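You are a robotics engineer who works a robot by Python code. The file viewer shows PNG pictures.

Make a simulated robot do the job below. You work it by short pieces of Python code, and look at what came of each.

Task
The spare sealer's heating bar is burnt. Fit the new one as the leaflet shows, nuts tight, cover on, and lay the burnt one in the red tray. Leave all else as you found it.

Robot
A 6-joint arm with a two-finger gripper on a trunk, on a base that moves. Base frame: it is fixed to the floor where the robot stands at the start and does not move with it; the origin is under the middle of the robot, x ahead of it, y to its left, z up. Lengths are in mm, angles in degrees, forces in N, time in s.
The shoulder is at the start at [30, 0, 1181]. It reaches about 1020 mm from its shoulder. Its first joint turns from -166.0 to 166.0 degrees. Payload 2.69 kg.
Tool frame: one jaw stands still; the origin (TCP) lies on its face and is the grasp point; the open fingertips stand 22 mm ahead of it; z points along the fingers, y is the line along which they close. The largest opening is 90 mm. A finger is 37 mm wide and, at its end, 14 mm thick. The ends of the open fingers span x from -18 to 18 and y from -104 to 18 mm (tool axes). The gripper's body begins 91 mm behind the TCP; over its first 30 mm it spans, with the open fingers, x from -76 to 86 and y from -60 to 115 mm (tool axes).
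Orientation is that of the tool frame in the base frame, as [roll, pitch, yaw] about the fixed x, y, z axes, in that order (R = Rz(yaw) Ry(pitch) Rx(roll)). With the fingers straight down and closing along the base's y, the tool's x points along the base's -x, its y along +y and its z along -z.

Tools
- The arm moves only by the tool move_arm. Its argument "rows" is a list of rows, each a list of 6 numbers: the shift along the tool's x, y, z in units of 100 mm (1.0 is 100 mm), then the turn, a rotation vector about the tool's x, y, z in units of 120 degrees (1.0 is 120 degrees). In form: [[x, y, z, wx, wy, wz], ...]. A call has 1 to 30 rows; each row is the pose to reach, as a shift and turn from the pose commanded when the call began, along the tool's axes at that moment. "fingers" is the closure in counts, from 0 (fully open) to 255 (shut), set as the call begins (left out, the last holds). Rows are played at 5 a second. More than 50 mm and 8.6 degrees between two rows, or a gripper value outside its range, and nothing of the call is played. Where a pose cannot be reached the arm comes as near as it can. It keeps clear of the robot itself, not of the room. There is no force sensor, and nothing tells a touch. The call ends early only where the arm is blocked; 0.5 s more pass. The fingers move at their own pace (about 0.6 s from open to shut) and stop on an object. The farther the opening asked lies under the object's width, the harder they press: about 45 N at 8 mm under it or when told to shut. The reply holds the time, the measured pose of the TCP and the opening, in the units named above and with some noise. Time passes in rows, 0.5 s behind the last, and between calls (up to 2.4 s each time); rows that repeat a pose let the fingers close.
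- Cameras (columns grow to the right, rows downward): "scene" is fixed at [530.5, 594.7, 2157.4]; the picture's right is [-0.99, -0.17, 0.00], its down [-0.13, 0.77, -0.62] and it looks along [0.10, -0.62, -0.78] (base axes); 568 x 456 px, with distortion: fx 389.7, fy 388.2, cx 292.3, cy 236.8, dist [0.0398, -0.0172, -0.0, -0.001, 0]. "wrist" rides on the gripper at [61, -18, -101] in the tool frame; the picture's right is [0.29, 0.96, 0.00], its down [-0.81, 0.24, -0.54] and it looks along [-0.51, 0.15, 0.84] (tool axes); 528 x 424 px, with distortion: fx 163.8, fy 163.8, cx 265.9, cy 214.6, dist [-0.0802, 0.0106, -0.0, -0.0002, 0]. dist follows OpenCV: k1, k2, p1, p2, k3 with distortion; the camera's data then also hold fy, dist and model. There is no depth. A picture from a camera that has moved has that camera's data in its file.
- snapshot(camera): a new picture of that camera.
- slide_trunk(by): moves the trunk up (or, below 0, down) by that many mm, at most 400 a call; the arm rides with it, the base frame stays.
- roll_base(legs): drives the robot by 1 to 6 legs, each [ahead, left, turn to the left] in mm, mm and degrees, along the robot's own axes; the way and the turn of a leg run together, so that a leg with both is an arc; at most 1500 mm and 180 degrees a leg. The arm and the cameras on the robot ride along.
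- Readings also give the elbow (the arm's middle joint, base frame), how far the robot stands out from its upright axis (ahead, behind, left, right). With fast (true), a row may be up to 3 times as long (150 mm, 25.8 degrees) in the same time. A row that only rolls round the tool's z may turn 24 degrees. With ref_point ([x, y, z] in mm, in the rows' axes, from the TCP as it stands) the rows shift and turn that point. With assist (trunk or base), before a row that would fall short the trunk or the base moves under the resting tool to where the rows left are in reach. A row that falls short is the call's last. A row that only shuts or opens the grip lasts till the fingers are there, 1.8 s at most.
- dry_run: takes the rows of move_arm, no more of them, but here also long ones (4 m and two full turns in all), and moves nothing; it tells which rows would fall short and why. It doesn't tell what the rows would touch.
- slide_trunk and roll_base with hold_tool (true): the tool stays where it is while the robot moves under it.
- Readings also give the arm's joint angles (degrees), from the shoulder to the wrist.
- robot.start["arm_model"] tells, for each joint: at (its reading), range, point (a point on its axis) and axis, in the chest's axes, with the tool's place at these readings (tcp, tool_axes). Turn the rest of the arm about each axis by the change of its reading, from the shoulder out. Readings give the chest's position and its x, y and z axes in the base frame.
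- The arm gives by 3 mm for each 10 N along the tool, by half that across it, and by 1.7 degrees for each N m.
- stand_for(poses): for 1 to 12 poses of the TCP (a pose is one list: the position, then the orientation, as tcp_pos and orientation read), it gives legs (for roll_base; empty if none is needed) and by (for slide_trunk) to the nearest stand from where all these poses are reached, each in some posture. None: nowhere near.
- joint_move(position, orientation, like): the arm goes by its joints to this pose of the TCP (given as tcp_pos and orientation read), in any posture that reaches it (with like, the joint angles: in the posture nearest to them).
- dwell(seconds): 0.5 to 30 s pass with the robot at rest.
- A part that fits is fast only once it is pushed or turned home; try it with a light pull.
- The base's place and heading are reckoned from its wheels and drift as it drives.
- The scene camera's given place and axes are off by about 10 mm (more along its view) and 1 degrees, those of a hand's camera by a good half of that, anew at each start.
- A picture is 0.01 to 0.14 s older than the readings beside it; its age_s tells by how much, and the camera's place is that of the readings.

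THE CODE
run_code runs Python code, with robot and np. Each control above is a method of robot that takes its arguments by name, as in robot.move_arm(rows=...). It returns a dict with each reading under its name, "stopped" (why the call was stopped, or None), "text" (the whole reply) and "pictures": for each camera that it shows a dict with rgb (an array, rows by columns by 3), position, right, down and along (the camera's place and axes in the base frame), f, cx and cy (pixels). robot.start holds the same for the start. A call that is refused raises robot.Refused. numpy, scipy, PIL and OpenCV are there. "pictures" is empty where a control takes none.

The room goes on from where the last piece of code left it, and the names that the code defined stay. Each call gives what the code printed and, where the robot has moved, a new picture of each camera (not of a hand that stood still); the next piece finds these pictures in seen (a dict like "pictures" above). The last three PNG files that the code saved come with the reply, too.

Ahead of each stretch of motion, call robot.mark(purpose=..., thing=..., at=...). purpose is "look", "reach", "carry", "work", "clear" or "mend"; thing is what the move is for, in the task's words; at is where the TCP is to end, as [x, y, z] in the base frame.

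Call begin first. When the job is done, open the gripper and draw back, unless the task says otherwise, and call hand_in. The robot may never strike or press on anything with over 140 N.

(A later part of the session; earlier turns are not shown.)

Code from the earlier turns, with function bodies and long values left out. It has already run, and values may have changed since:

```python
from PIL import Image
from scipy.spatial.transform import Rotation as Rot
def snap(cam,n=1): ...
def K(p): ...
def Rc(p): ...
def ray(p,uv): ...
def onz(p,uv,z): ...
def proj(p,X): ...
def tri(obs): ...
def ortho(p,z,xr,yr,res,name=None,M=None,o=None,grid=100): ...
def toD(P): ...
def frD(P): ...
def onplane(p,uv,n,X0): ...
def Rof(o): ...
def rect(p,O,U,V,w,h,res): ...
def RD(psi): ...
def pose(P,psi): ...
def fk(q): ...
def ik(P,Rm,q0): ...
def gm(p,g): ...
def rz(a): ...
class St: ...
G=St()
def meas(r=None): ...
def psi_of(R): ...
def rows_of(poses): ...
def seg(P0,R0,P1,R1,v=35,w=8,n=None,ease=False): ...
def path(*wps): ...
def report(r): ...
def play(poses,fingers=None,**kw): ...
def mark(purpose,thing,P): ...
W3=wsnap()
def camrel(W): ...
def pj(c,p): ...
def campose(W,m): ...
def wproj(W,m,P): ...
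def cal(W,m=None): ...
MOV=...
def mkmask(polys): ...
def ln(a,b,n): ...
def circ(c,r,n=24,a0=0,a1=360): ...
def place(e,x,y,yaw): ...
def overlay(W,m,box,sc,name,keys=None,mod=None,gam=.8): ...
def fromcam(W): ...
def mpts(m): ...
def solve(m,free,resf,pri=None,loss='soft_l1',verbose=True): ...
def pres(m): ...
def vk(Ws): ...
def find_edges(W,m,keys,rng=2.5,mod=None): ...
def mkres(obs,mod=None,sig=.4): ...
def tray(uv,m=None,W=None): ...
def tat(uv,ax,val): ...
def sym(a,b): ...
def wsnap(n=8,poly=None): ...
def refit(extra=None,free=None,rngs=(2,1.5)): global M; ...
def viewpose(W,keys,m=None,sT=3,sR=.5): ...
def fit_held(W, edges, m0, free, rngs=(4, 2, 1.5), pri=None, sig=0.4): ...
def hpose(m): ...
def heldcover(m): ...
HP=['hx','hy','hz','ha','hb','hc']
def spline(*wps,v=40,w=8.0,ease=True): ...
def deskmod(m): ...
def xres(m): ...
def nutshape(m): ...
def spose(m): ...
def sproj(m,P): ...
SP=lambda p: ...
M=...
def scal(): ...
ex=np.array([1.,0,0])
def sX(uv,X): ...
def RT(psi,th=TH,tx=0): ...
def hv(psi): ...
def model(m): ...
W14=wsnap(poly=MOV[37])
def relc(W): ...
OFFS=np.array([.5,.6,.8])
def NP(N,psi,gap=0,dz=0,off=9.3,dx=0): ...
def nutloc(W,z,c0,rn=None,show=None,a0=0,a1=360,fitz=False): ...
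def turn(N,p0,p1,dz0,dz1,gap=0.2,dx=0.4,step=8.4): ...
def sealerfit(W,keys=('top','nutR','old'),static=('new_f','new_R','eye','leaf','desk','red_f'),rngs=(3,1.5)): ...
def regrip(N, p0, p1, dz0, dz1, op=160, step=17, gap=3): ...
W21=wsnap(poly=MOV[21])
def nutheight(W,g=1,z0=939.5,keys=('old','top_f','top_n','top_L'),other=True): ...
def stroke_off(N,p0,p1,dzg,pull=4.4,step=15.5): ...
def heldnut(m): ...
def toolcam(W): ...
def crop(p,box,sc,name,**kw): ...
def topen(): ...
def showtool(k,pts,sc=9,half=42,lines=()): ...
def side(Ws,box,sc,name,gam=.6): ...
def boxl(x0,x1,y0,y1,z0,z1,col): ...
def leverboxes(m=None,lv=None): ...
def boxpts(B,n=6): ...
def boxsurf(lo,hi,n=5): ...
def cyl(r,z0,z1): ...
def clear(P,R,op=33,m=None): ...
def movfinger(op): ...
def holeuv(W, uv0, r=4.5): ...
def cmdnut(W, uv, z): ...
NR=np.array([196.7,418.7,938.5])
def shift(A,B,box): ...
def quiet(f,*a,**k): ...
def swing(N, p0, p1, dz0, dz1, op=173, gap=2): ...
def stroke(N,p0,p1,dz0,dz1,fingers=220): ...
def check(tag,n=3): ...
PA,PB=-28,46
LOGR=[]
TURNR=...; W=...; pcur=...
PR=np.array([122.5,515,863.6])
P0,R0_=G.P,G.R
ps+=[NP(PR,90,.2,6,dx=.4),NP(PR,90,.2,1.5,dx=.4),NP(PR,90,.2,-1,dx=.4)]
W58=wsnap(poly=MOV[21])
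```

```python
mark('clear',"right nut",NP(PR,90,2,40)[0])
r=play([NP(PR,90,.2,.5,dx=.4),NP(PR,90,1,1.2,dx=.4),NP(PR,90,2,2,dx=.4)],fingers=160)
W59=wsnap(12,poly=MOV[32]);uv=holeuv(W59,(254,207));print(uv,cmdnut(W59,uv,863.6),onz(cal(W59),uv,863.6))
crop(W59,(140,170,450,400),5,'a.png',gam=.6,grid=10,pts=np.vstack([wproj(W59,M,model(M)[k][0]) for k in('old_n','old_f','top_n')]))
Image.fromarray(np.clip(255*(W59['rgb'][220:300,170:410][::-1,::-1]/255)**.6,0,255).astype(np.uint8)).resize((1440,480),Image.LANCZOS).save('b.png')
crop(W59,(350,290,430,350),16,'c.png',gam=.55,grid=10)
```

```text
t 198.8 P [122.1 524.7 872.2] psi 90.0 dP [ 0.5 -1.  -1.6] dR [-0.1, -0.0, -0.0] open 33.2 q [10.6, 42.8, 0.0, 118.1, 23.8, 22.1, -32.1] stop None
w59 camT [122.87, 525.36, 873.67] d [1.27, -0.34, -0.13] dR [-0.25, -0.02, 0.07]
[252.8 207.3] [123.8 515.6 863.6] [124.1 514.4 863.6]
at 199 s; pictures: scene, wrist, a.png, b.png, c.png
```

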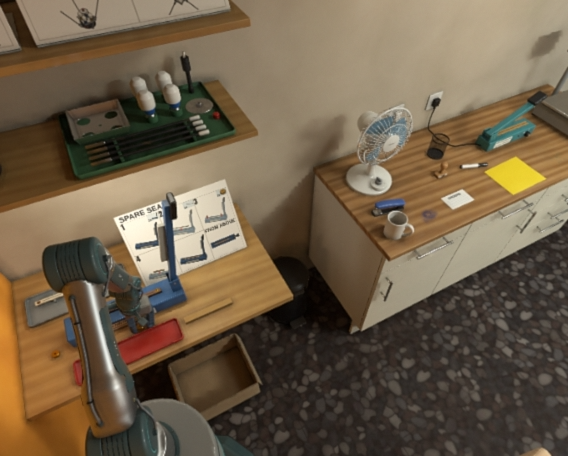

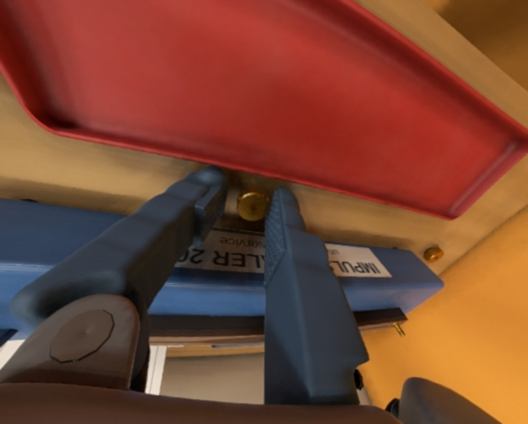

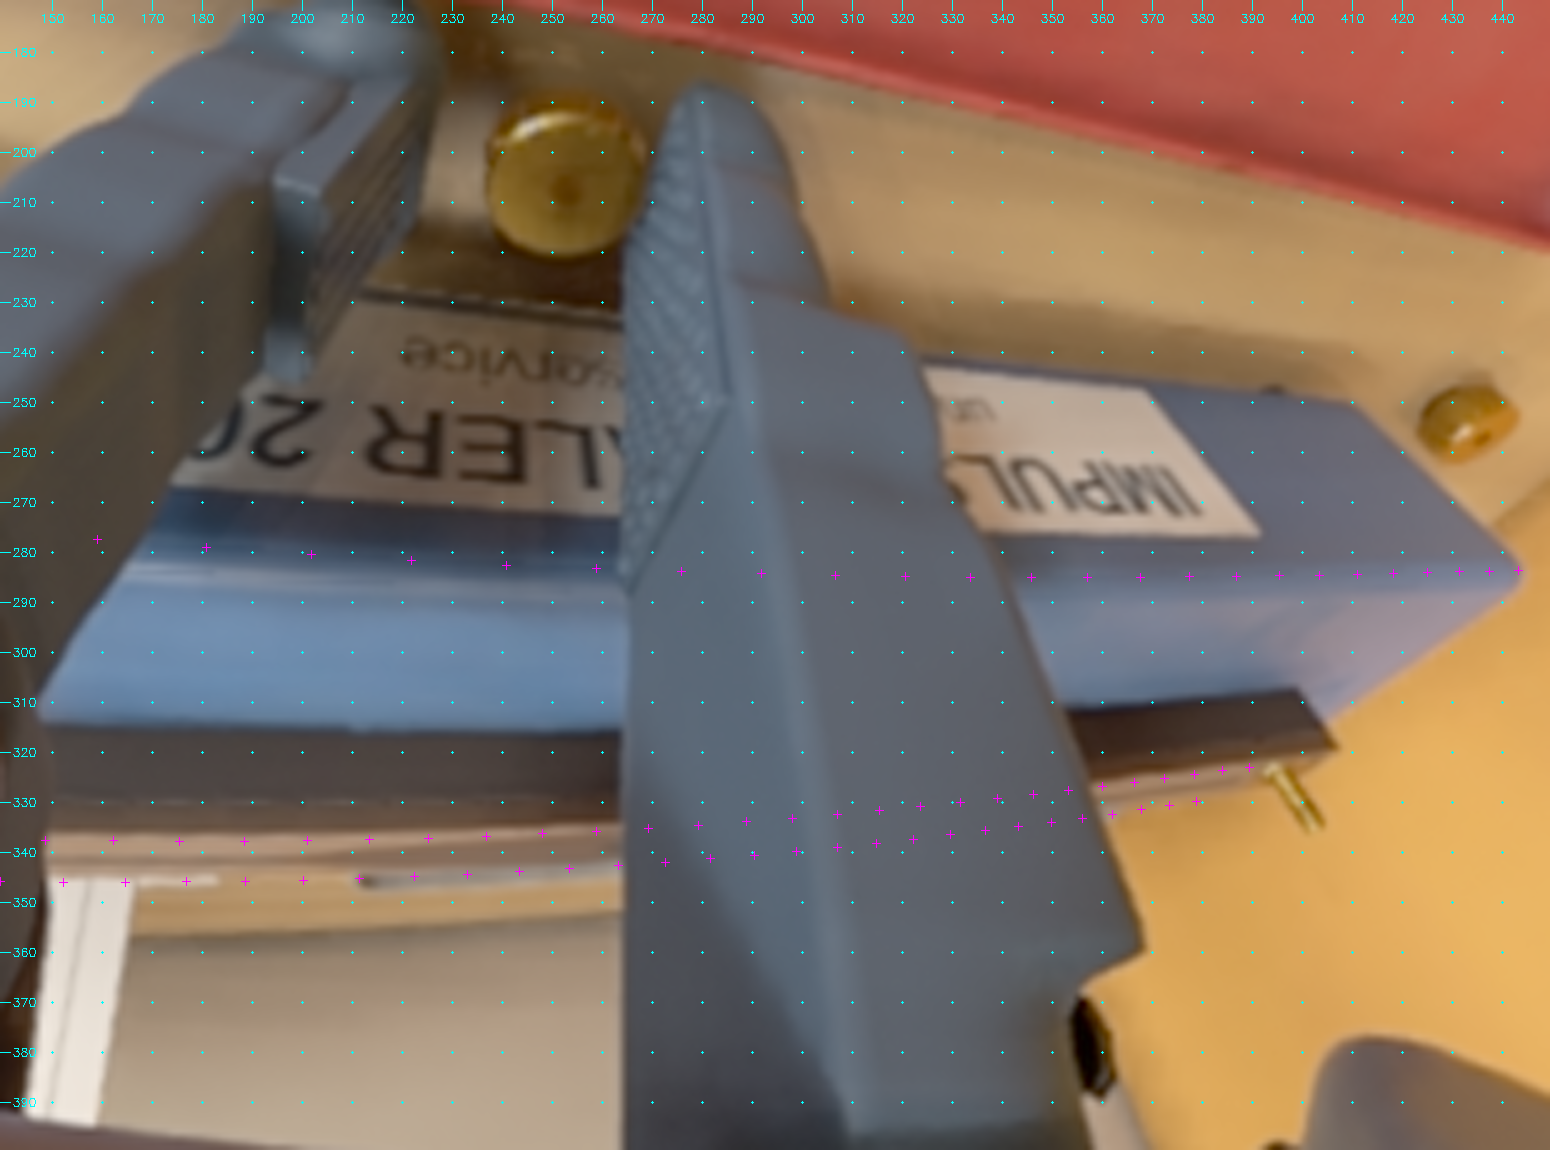

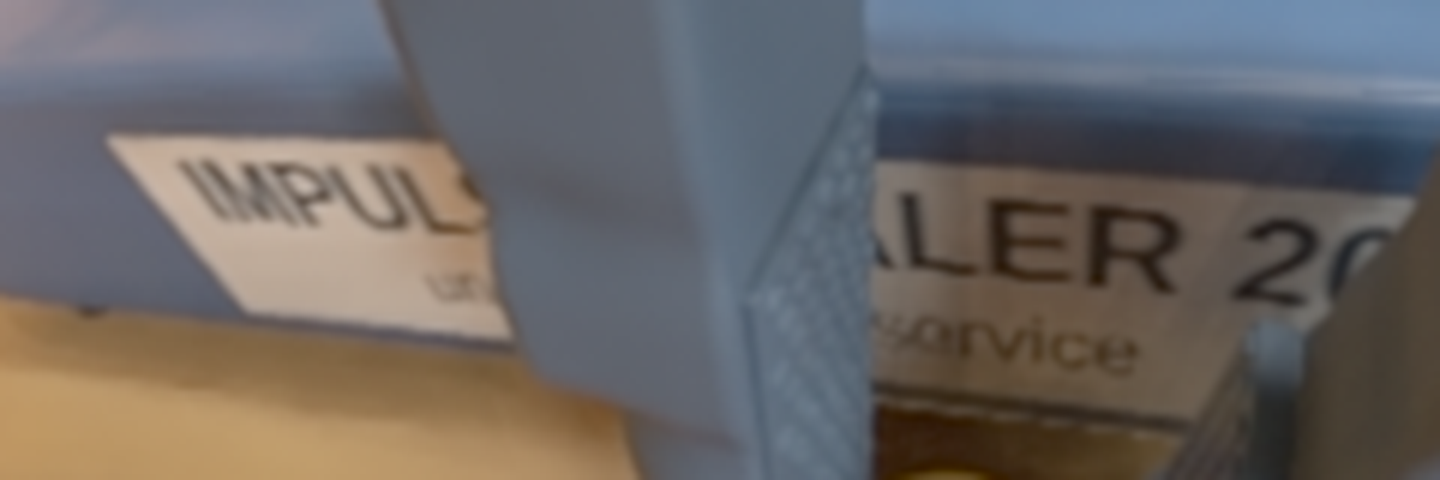

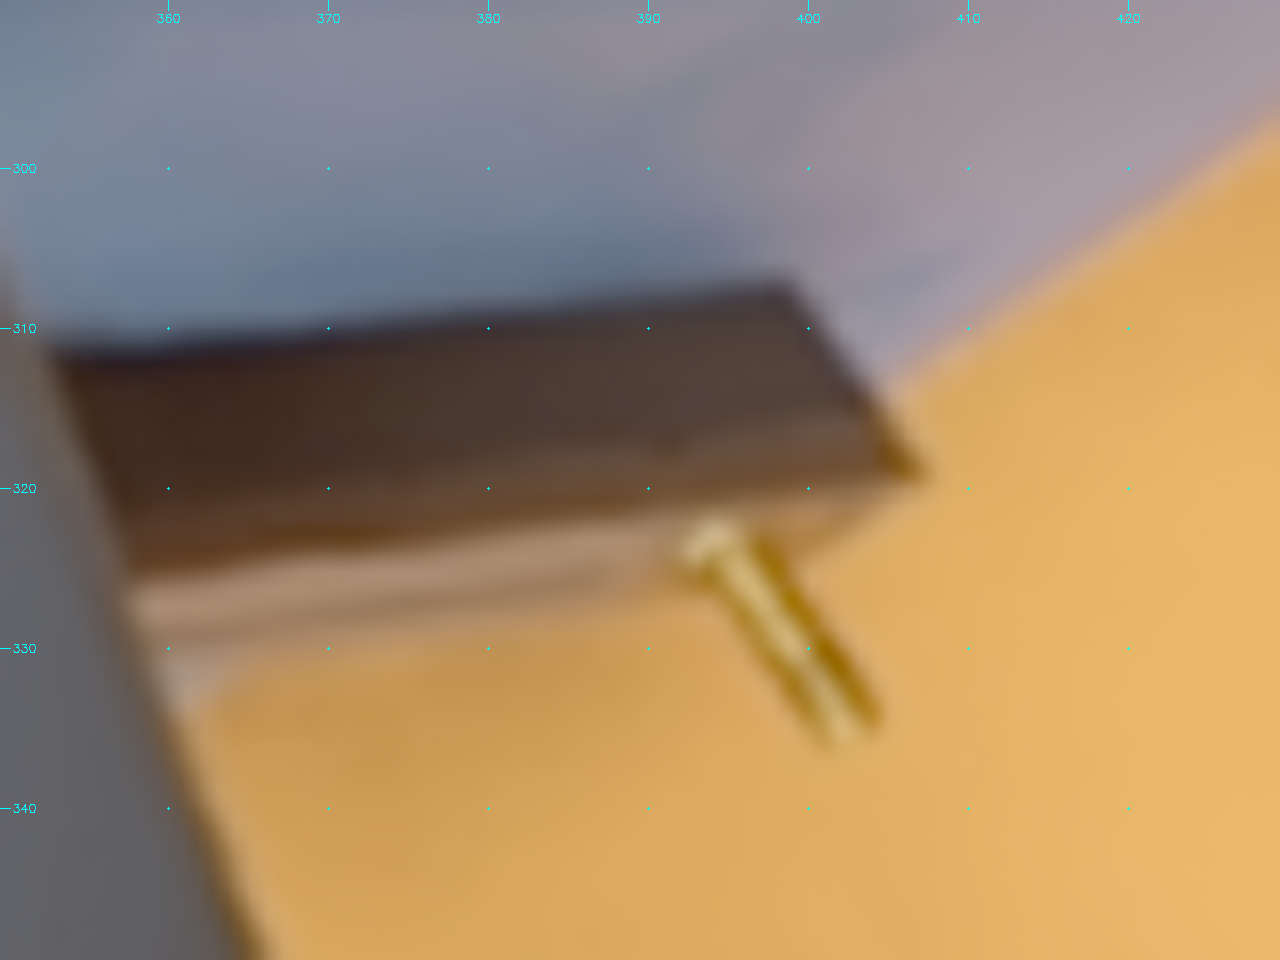

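```python
PR=np.array([123.5,515.0,863.6])
m=viewpose(W59,['old','top_n','red_f'],sT=1,sR=.15);c=cal(W59,m)
for uv in [(200,315),(200,329.8),(200,336.5),(399,307),(407.5,319.7),(380,318.5)]: print(uv,onplane(c,uv,ex,np.array([187.3 if uv[0]<300 else 185.7,0,0])))
for uv in [(394.5,324),(403,335.5),(401,336.3),(404.8,334.3)]: print(uv,onplane(c,uv,ex,np.array([193.4,0,0])))
g=W59['rgb'][305:350,170:250]
print(np.round(W59['rgb'][322:341,195:205].mean(1)).tolist())
c14=cal(W14);print('new bar side',[onplane(cal(W3),uv,ex,np.array([379.5-8+2.5,0,0])) for uv in[(103,118),(105.7,118.5),(111,150),(113.3,150)]])
print('rib',[onz(cal(W3),uv,z) for z in(864,866) for uv in[(95,161.5),(123,167.5),(123.5,172.5)]],[onz(cal(W3),(128,170.5),z) for z in(852,855)])
crop(W21,(380,0,480,75),14,'a.png',gam=.8,grid=10)
```

```text
w59 vis T [121.79, 525.34, 874.7] cam [122.87, 525.36, 873.67] read [122.09, 524.66, 872.2] dR vis [0.17, -0.08, -0.07] dR read [0.15, 0.02, -0.07] rms 1.2
(200, 315) [187.3 488.9 912.2]
(200, 329.8) [187.3 490.2 921.7]
(200, 336.5) [187.3 490.8 925.6]
(399, 307) [185.7 689.5 912.6]
(407.5, 319.7) [185.7 688.4 926.1]
(380, 318.5) [185.7 650.7 921.8]
(394.5, 324) [193.4 676.3 925.9]
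(403, 335.5) [193.4 677.6 937. ]
(401, 336.3) [193.4 674.1 937.3]
(404.8, 334.3) [193.4 681.3 936.3]
[[34.0, 28.0, 26.0], [35.0, 29.0, 27.0], [36.0, 29.0, 27.0], [36.0, 29.0, 27.0], [35.0, 29.0, 27.0], [35.0, 29.0, 27.0], [35.0, 29.0, 27.0], [38.0, 30.0, 28.0], [44.0, 34.0, 30.0], [47.0, 35.0, 28.0], [51.0, 37.0, 28.0], [53.0, 38.0, 28.0], [56.0, 39.0, 28.0], [59.0, 40.0, 27.0], [84.0, 59.0, 43.0], [125.0, 93.0, 71.0], [139.0, 102.0, 76.0], [138.0, 101.0, 73.0], [127.0, 92.0, 67.0]]
new bar side [array([374. , 541.8, 871.2]), array([374. , 542.5, 867.5]), array([374. , 579.4, 866.8]), array([374. , 580.2, 863.2])]
rib [array([402.6, 602.8, 864. ]), array([363.4, 600.9, 864. ]), array([363.7, 608.2, 864. ]), array([400.6, 601.7, 866. ]), array([361.7, 599.8, 866. ]), array([362.1, 607. , 866. ])] [array([366.1, 610.1, 852. ]), array([363.8, 608.4, 855. ])]
at 199 s; pictures: a.png
```

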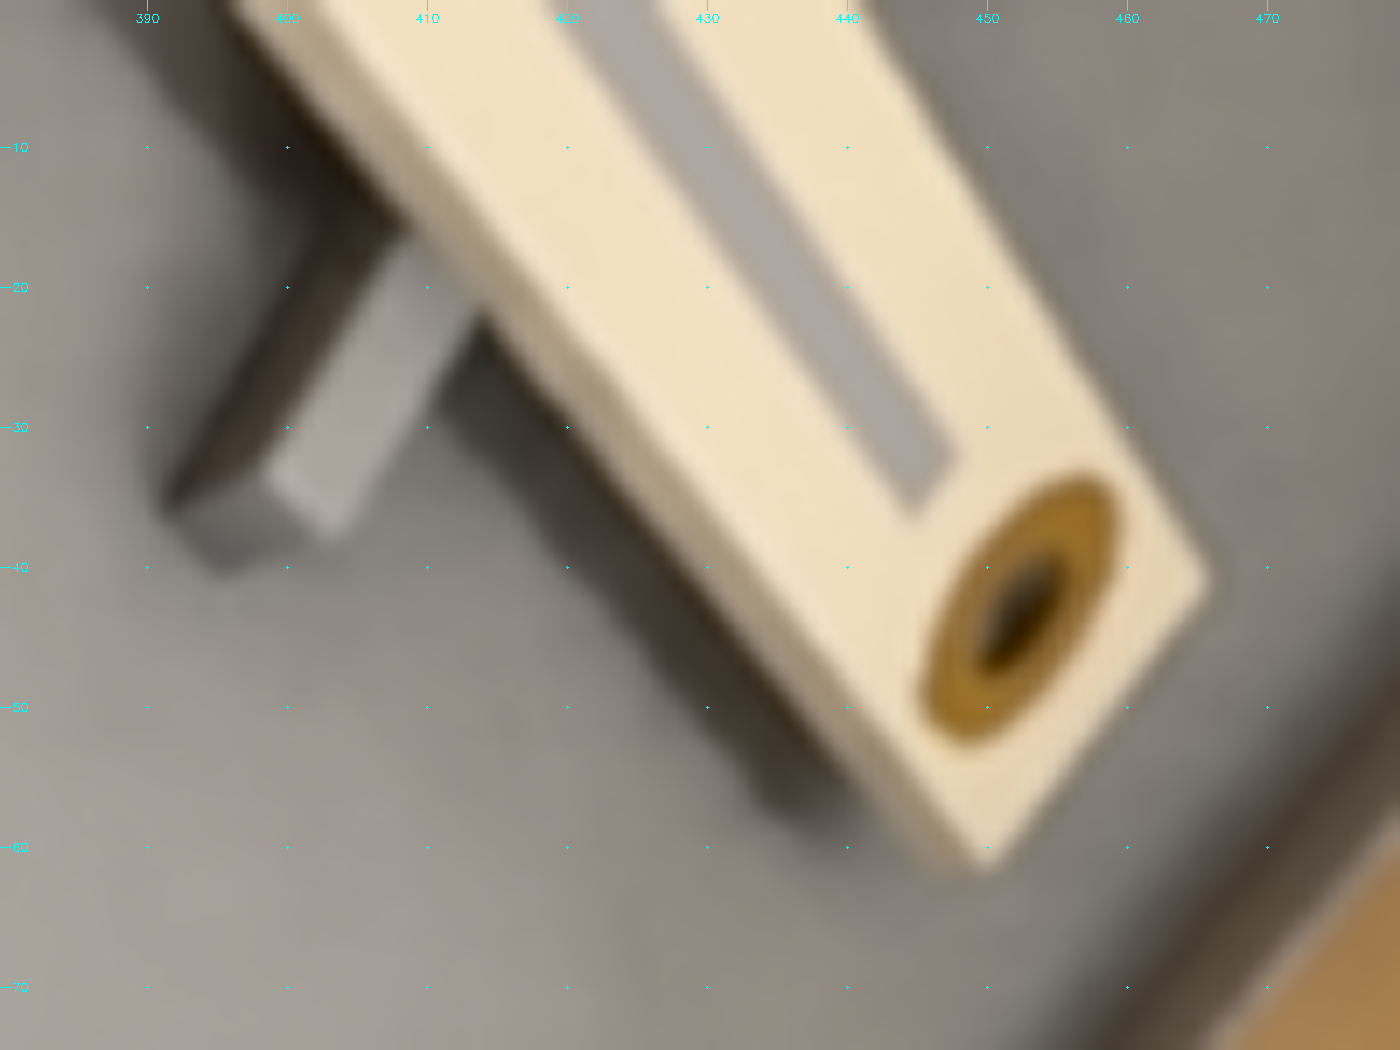

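```python
TB=6.0;AL=45.0
def BP(c,yaw,gap=0,dz=0,al=AL,th=TB):
    psi=180+yaw;R=RT(psi,th);return np.array(c,float)+hv(psi)*(6.4+gap)+R[:,0]*al+[0,0,5.8+dz]-OFFS,R
OB=np.array([M['sx'],M['sy'],925.5]);OY=M['syaw']
mark('reach',"burnt heating bar",BP(OB,OY)[0])
a=BP(OB,OY,3,22)
ps=spline((NP(PR,90,3,30)[0],RT(90),18),(NP(PR,90,3,68)[0],RT(96),25),([150,512,968],RT(140,7)),(a[0],a[1]))
print(len(ps),min(min(clear(*p).values()) for p in ps))
r=play(ps,fingers=170)
W60=wsnap(12,poly=MOV[32]);overlay(W60,M,(150,0,400,380),4,'a.png',keys=['old','top'])
```

```text
14 42.4
t 202.1 P [185.8 502.  953.5] psi -179.1 dP [ 0.2 -1.1  1. ] dR [-0.1, -0.2, 0.18] open 29.9 q [7.5, 40.1, 0.0, 102.7, -1.2, 42.9, -96.6] stop None
w60 camT [187.2, 504.57, 952.74] d [1.54, 1.53, 0.24] dR [-0.09, -0.19, 0.18]
at 202 s; pictures: scene, wrist, a.png
```

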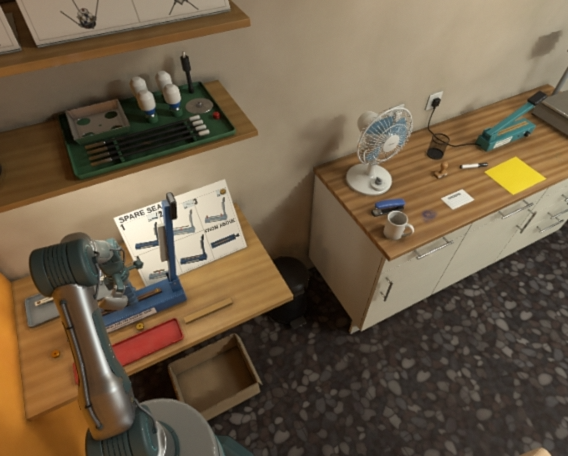

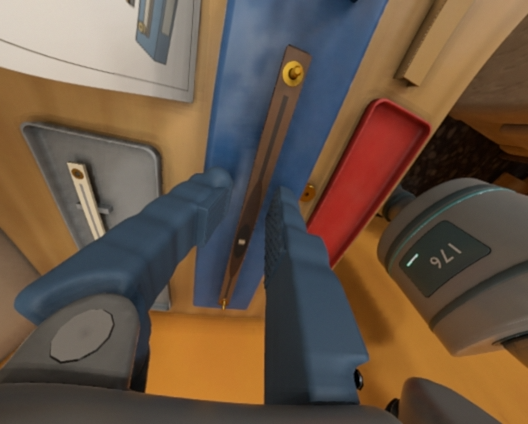

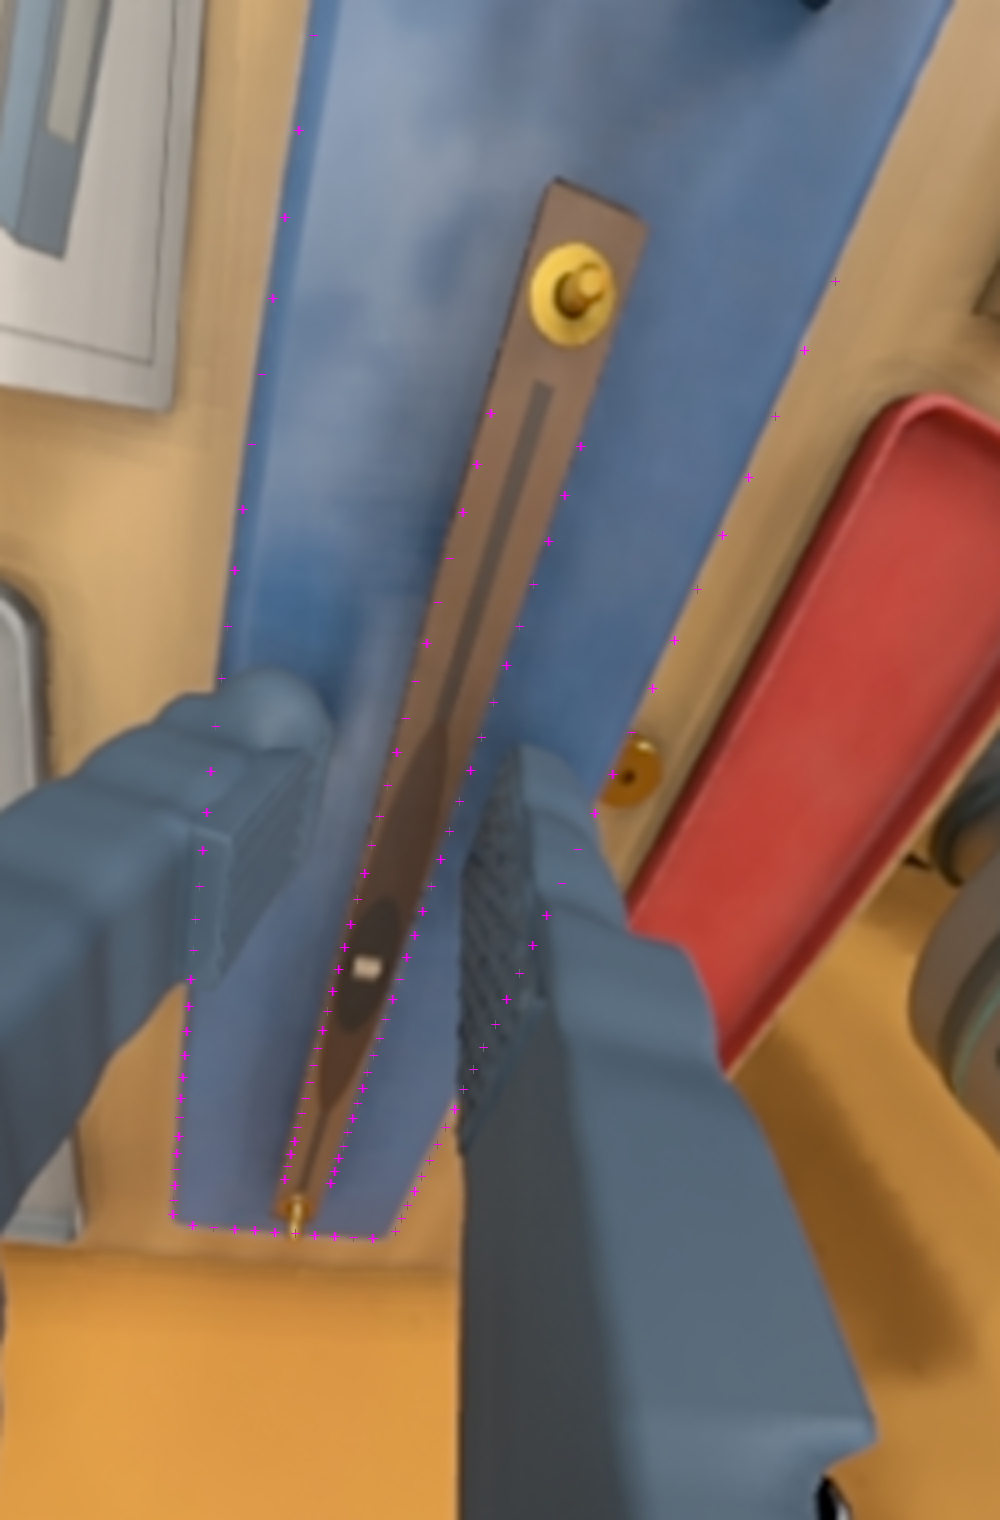

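```python
def heldbar(m):
    o,R=hpose(m);w,l=7.85,141.0
    E=dict(n=ln([-l+3,w,0],[l-3,w,0],70),f=ln([-l+3,-w,0],[l-3,-w,0],70),R=ln([l,-w+2,0],[l,w-2,0],8),L=ln([-l,-w+2,0],[-l,w-2,0],4),eR=circ([129,0,0],6,32),eL=circ([-129,0,0],6,12),
           sn=ln([-110,1.5,0],[112,1.5,0],50),sf=ln([-110,-1.5,0],[112,-1.5,0],50))
    return {k:(e[0]@R.T+o,e[1]@R.T) for k,e in E.items() if k in m.get('use',E)}
def barinit(c,yaw,T,TR):
    o=(np.array(c)-T)@TR;e=Rot.from_matrix(TR.T@RD(180+yaw)).as_euler('xyz',degrees=True);return dict(zip(HP,np.r_[o,e]))
def barworld(m,T,TR):
    o,R=hpose(m);Rw=TR@R;c=T+TR@o;e=np.degrees(Rot.from_matrix(Rw@RD(psi_of(Rw)).T).as_rotvec())
    print('  centre',np.round(c,2).tolist(),'yaw %.2f'%((psi_of(Rw))%360-180),'tilt about X,Y',np.round(e[:2],2).tolist(),'eyeR',np.round(c+Rw@[129,0,0],2).tolist(),'eyeL',np.round(c+Rw@[-129,0,0],2).tolist());return c,Rw
i0=barinit(OB,OY,W60['T'],W60['TR']);print(i0)
hb,Wt=fit_held(W60,heldbar,{**i0,'use':['n','f','R','eR']},HP,pri=dict(ha=(i0['ha'],.3),hb=(i0['hb'],.3)))
barworld(hb,W60['T'],W60['TR']);barworld(hb,G.P+OFFS,G.R)
overlay(Wt,hb,(200,30,330,320),5,'a.png',mod=heldbar)
```

```text
{'hx': np.float64(-44.09688867307383), 'hy': np.float64(-11.187751518398093), 'hz': np.float64(26.169715597051944), 'ha': np.float64(5.807020771254551), 'hb': np.float64(-0.10791153135924332), 'hc': np.float64(0.16664751686246534)}
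hx=-44.90(0.12) hy=-12.38(0.06) hz=26.45(0.58) ha=5.88(0.30) hb=0.27(0.22) hc=0.24(0.03) | rms 1.32
  centre [196.14, 549.57, 925.1] yaw 0.69 tilt about X,Y [-0.39, -0.08] eyeR [197.69, 420.58, 925.97] eyeL [194.58, 678.56, 924.23]
  centre [195.14, 548.65, 925.7] yaw 0.51 tilt about X,Y [-0.3, 0.12] eyeR [196.3, 419.66, 926.37] eyeL [193.98, 677.64, 925.04]
at 202 s; pictures: a.png
```

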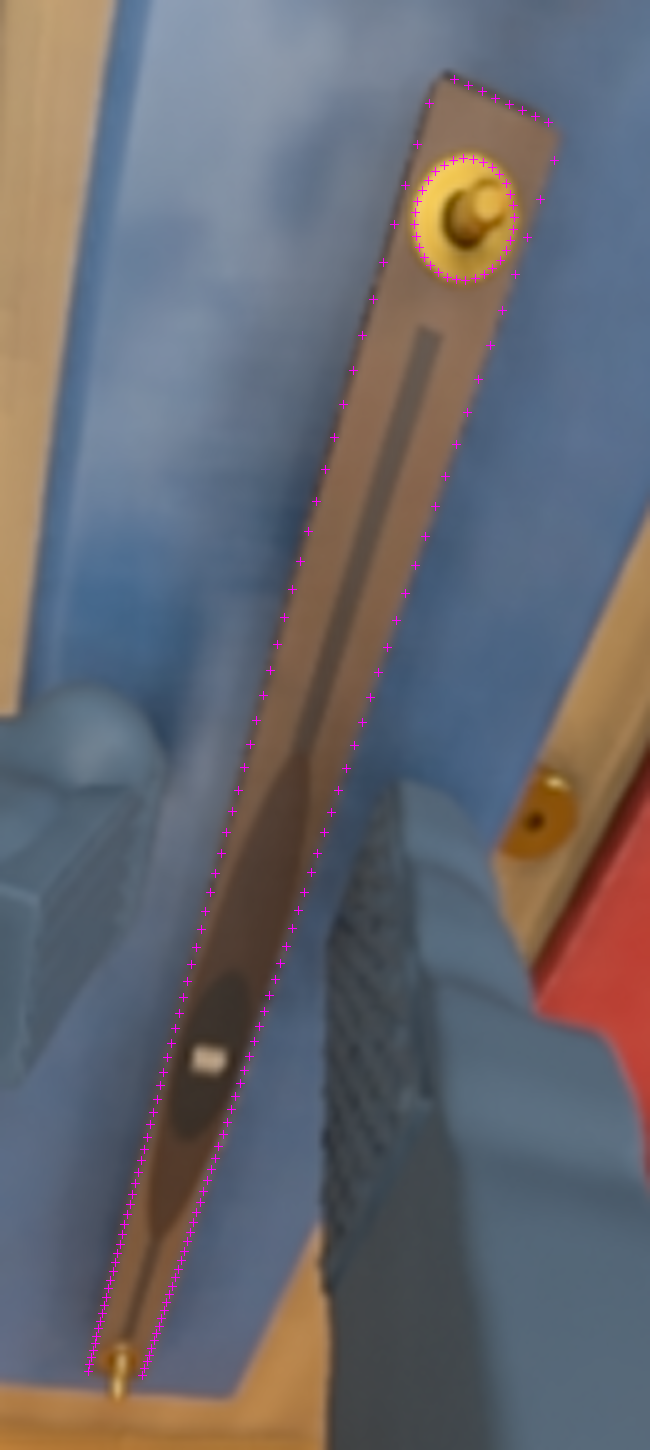

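```python
OB=np.array([195.1,548.65,925.5]);OY=.52
r=play([BP(OB,OY,2.5,11),BP(OB,OY,2,4),BP(OB,OY,1.2,.8),BP(OB,OY,.1,.4)])
Wq=wsnap(6,poly=MOV[32])
r=play([(G.P,G.R)],fingers=236)
MOV[15]=[(232,168),(250,176),(256,195),(250,222),(222,255),(185,280),(146,305),(153,350),(147,400),(0,400),(0,300),(95,245),(150,207),(205,176)]
W62=wsnap(12,poly=MOV[15])
i0=barinit(OB,OY,G.P+OFFS,G.R)
for W in (Wq,W62):
    hb,Wt=fit_held(W,heldbar,{**i0,'use':['n','f','R','eR']},HP,pri=dict(ha=(i0['ha'],.5),hb=(i0['hb'],.3)));barworld(hb,G.P+OFFS,G.R)
HB_OLD=dict(hb);CMD_OLD=(G.P.copy(),G.R.copy())
overlay(Wt,hb,(190,20,350,350),4,'a.png',mod=heldbar);crop(W62,(200,150,310,260),10,'b.png',gam=.55)
```

```text
t 203.2 P [190.2 502.7 931.9] psi -179.2 dP [ 1.7 -0.3  1. ] dR [0.0, -0.1, 0.28] open 29.9 q [7.5, 42.6, 0.0, 102.0, -1.2, 41.1, -96.4] stop None
w61 camT [188.63, 502.56, 930.55] d [0.12, -0.43, -0.35] dR [-0.05, -0.06, 0.25]
t 204.0 P [190.6 502.8 931.9] psi -179.5 dP [ 2.1 -0.2  1. ] dR [-0.0, 0.0, -0.02] open 14.4 q [7.5, 42.7, 0.0, 101.8, -1.2, 41.4, -96.3] stop None
w62 camT [188.98, 502.73, 930.56] d [0.47, -0.27, -0.34] dR [-0.02, 0.1, 0.02]
hx=-45.12(0.10) hy=-7.83(0.07) hz=6.86(0.50) ha=6.07(0.48) hb=0.20(0.19) hc=0.03(0.03) | rms 1.37
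  centre [195.66, 548.77, 924.06] yaw 0.51 tilt about X,Y [-0.2, -0.07] eyeR [196.82, 419.78, 924.51] eyeL [194.51, 677.77, 923.6]
hx=-44.85(0.12) hy=-6.79(0.07) hz=7.31(0.51) ha=6.08(0.48) hb=0.26(0.19) hc=-0.21(0.03) | rms 1.07
  centre [194.59, 548.5, 923.72] yaw 0.76 tilt about X,Y [-0.24, -0.08] eyeR [196.29, 419.51, 924.25] eyeL [192.89, 677.48, 923.18]
at 204 s; pictures: scene, wrist, a.png, b.png
```

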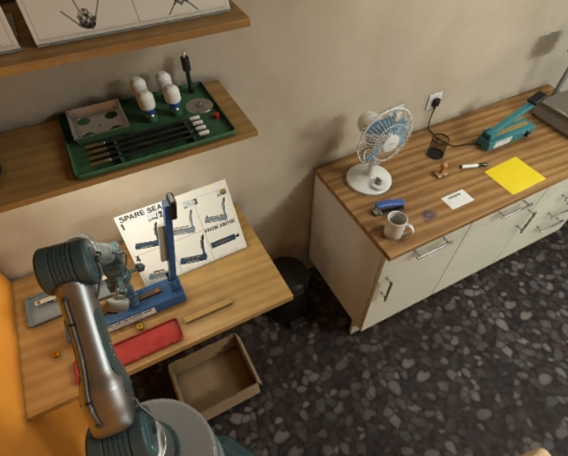

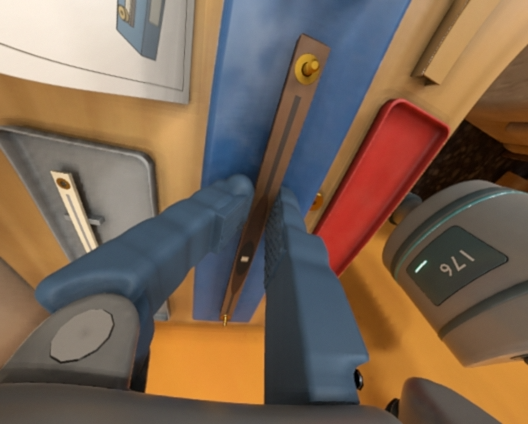

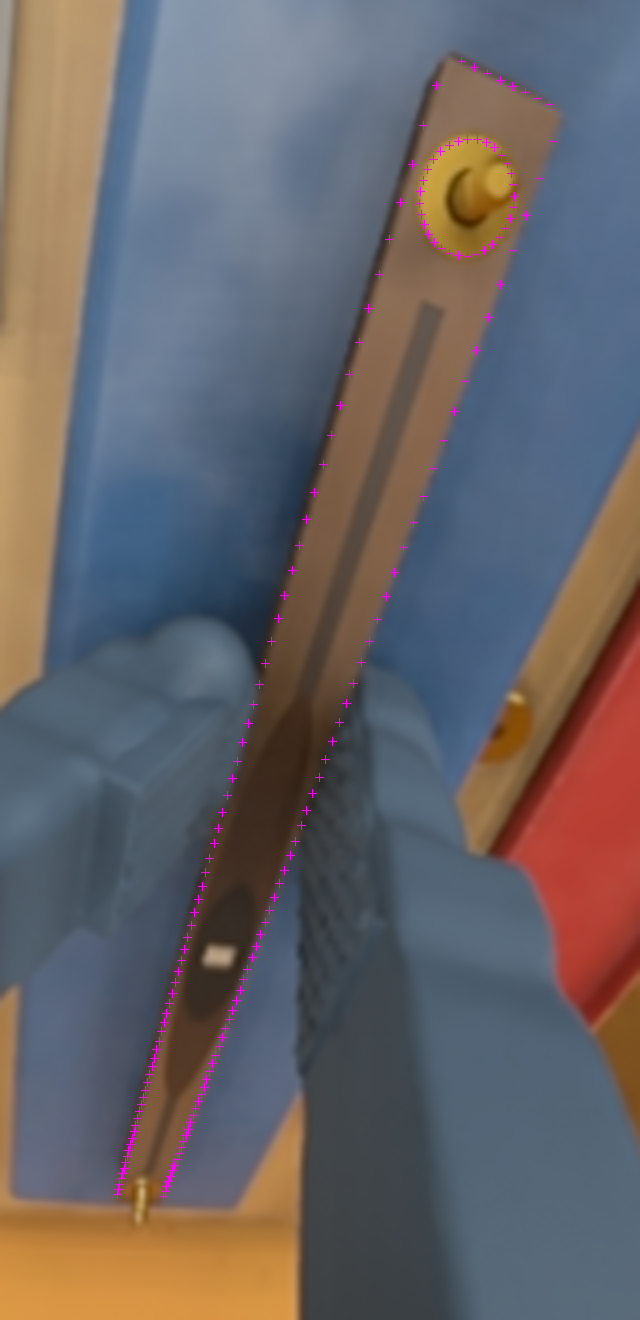

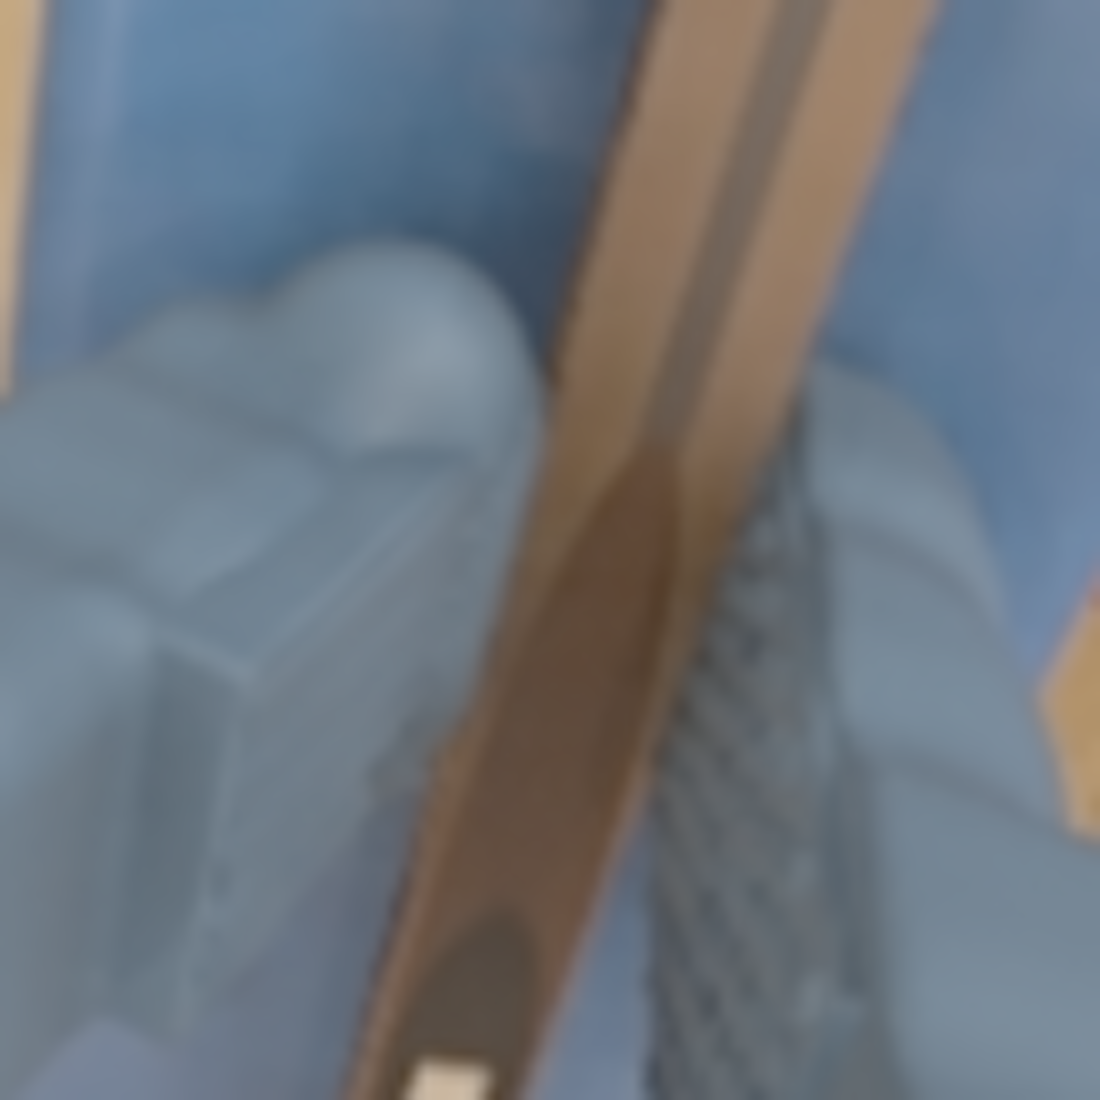

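```python
mark('carry',"burnt heating bar (to the red tray)",[40,520,876])
r=play([BP(OB,OY,.1,dz) for dz in (3,7,12,18,27)])
W63=wsnap(12,poly=MOV[15])
hb,Wt=fit_held(W63,heldbar,{**{k:HB_OLD[k] for k in HP},'use':['n','f','R','eR','L']},HP,rngs=(5,3,1.5));barworld(hb,G.P+OFFS,G.R)
overlay(Wt,hb,(190,20,350,350),4,'a.png',mod=heldbar);S63=snap('scene',6);crop(S63,(50,255,200,350),9,'b.png',gam=.7)
```

```text
t 205.5 P [189.7 502.8 957.5] psi -179.5 dP [ 1.1 -0.2  0. ] dR [-0.0, 0.0, -0.02] open 14.4 q [7.5, 39.9, 0.0, 102.0, -1.1, 43.9, -96.3] stop None
w63 camT [187.79, 504.38, 957.76] d [-0.72, 1.39, 0.26] dR [0.05, 0.14, 0.03]
hx=-44.74(0.13) hy=-7.06(0.05) hz=6.56(0.24) ha=4.80(1.18) hb=-0.15(0.11) hc=-0.04(0.03) | rms 0.98
  centre [194.93, 548.39, 951.04] yaw 0.54 tilt about X,Y [0.14, 1.2] eyeR [196.15, 419.4, 950.7] eyeL [193.72, 677.38, 951.38]
at 205 s; pictures: scene, wrist, a.png, b.png
```

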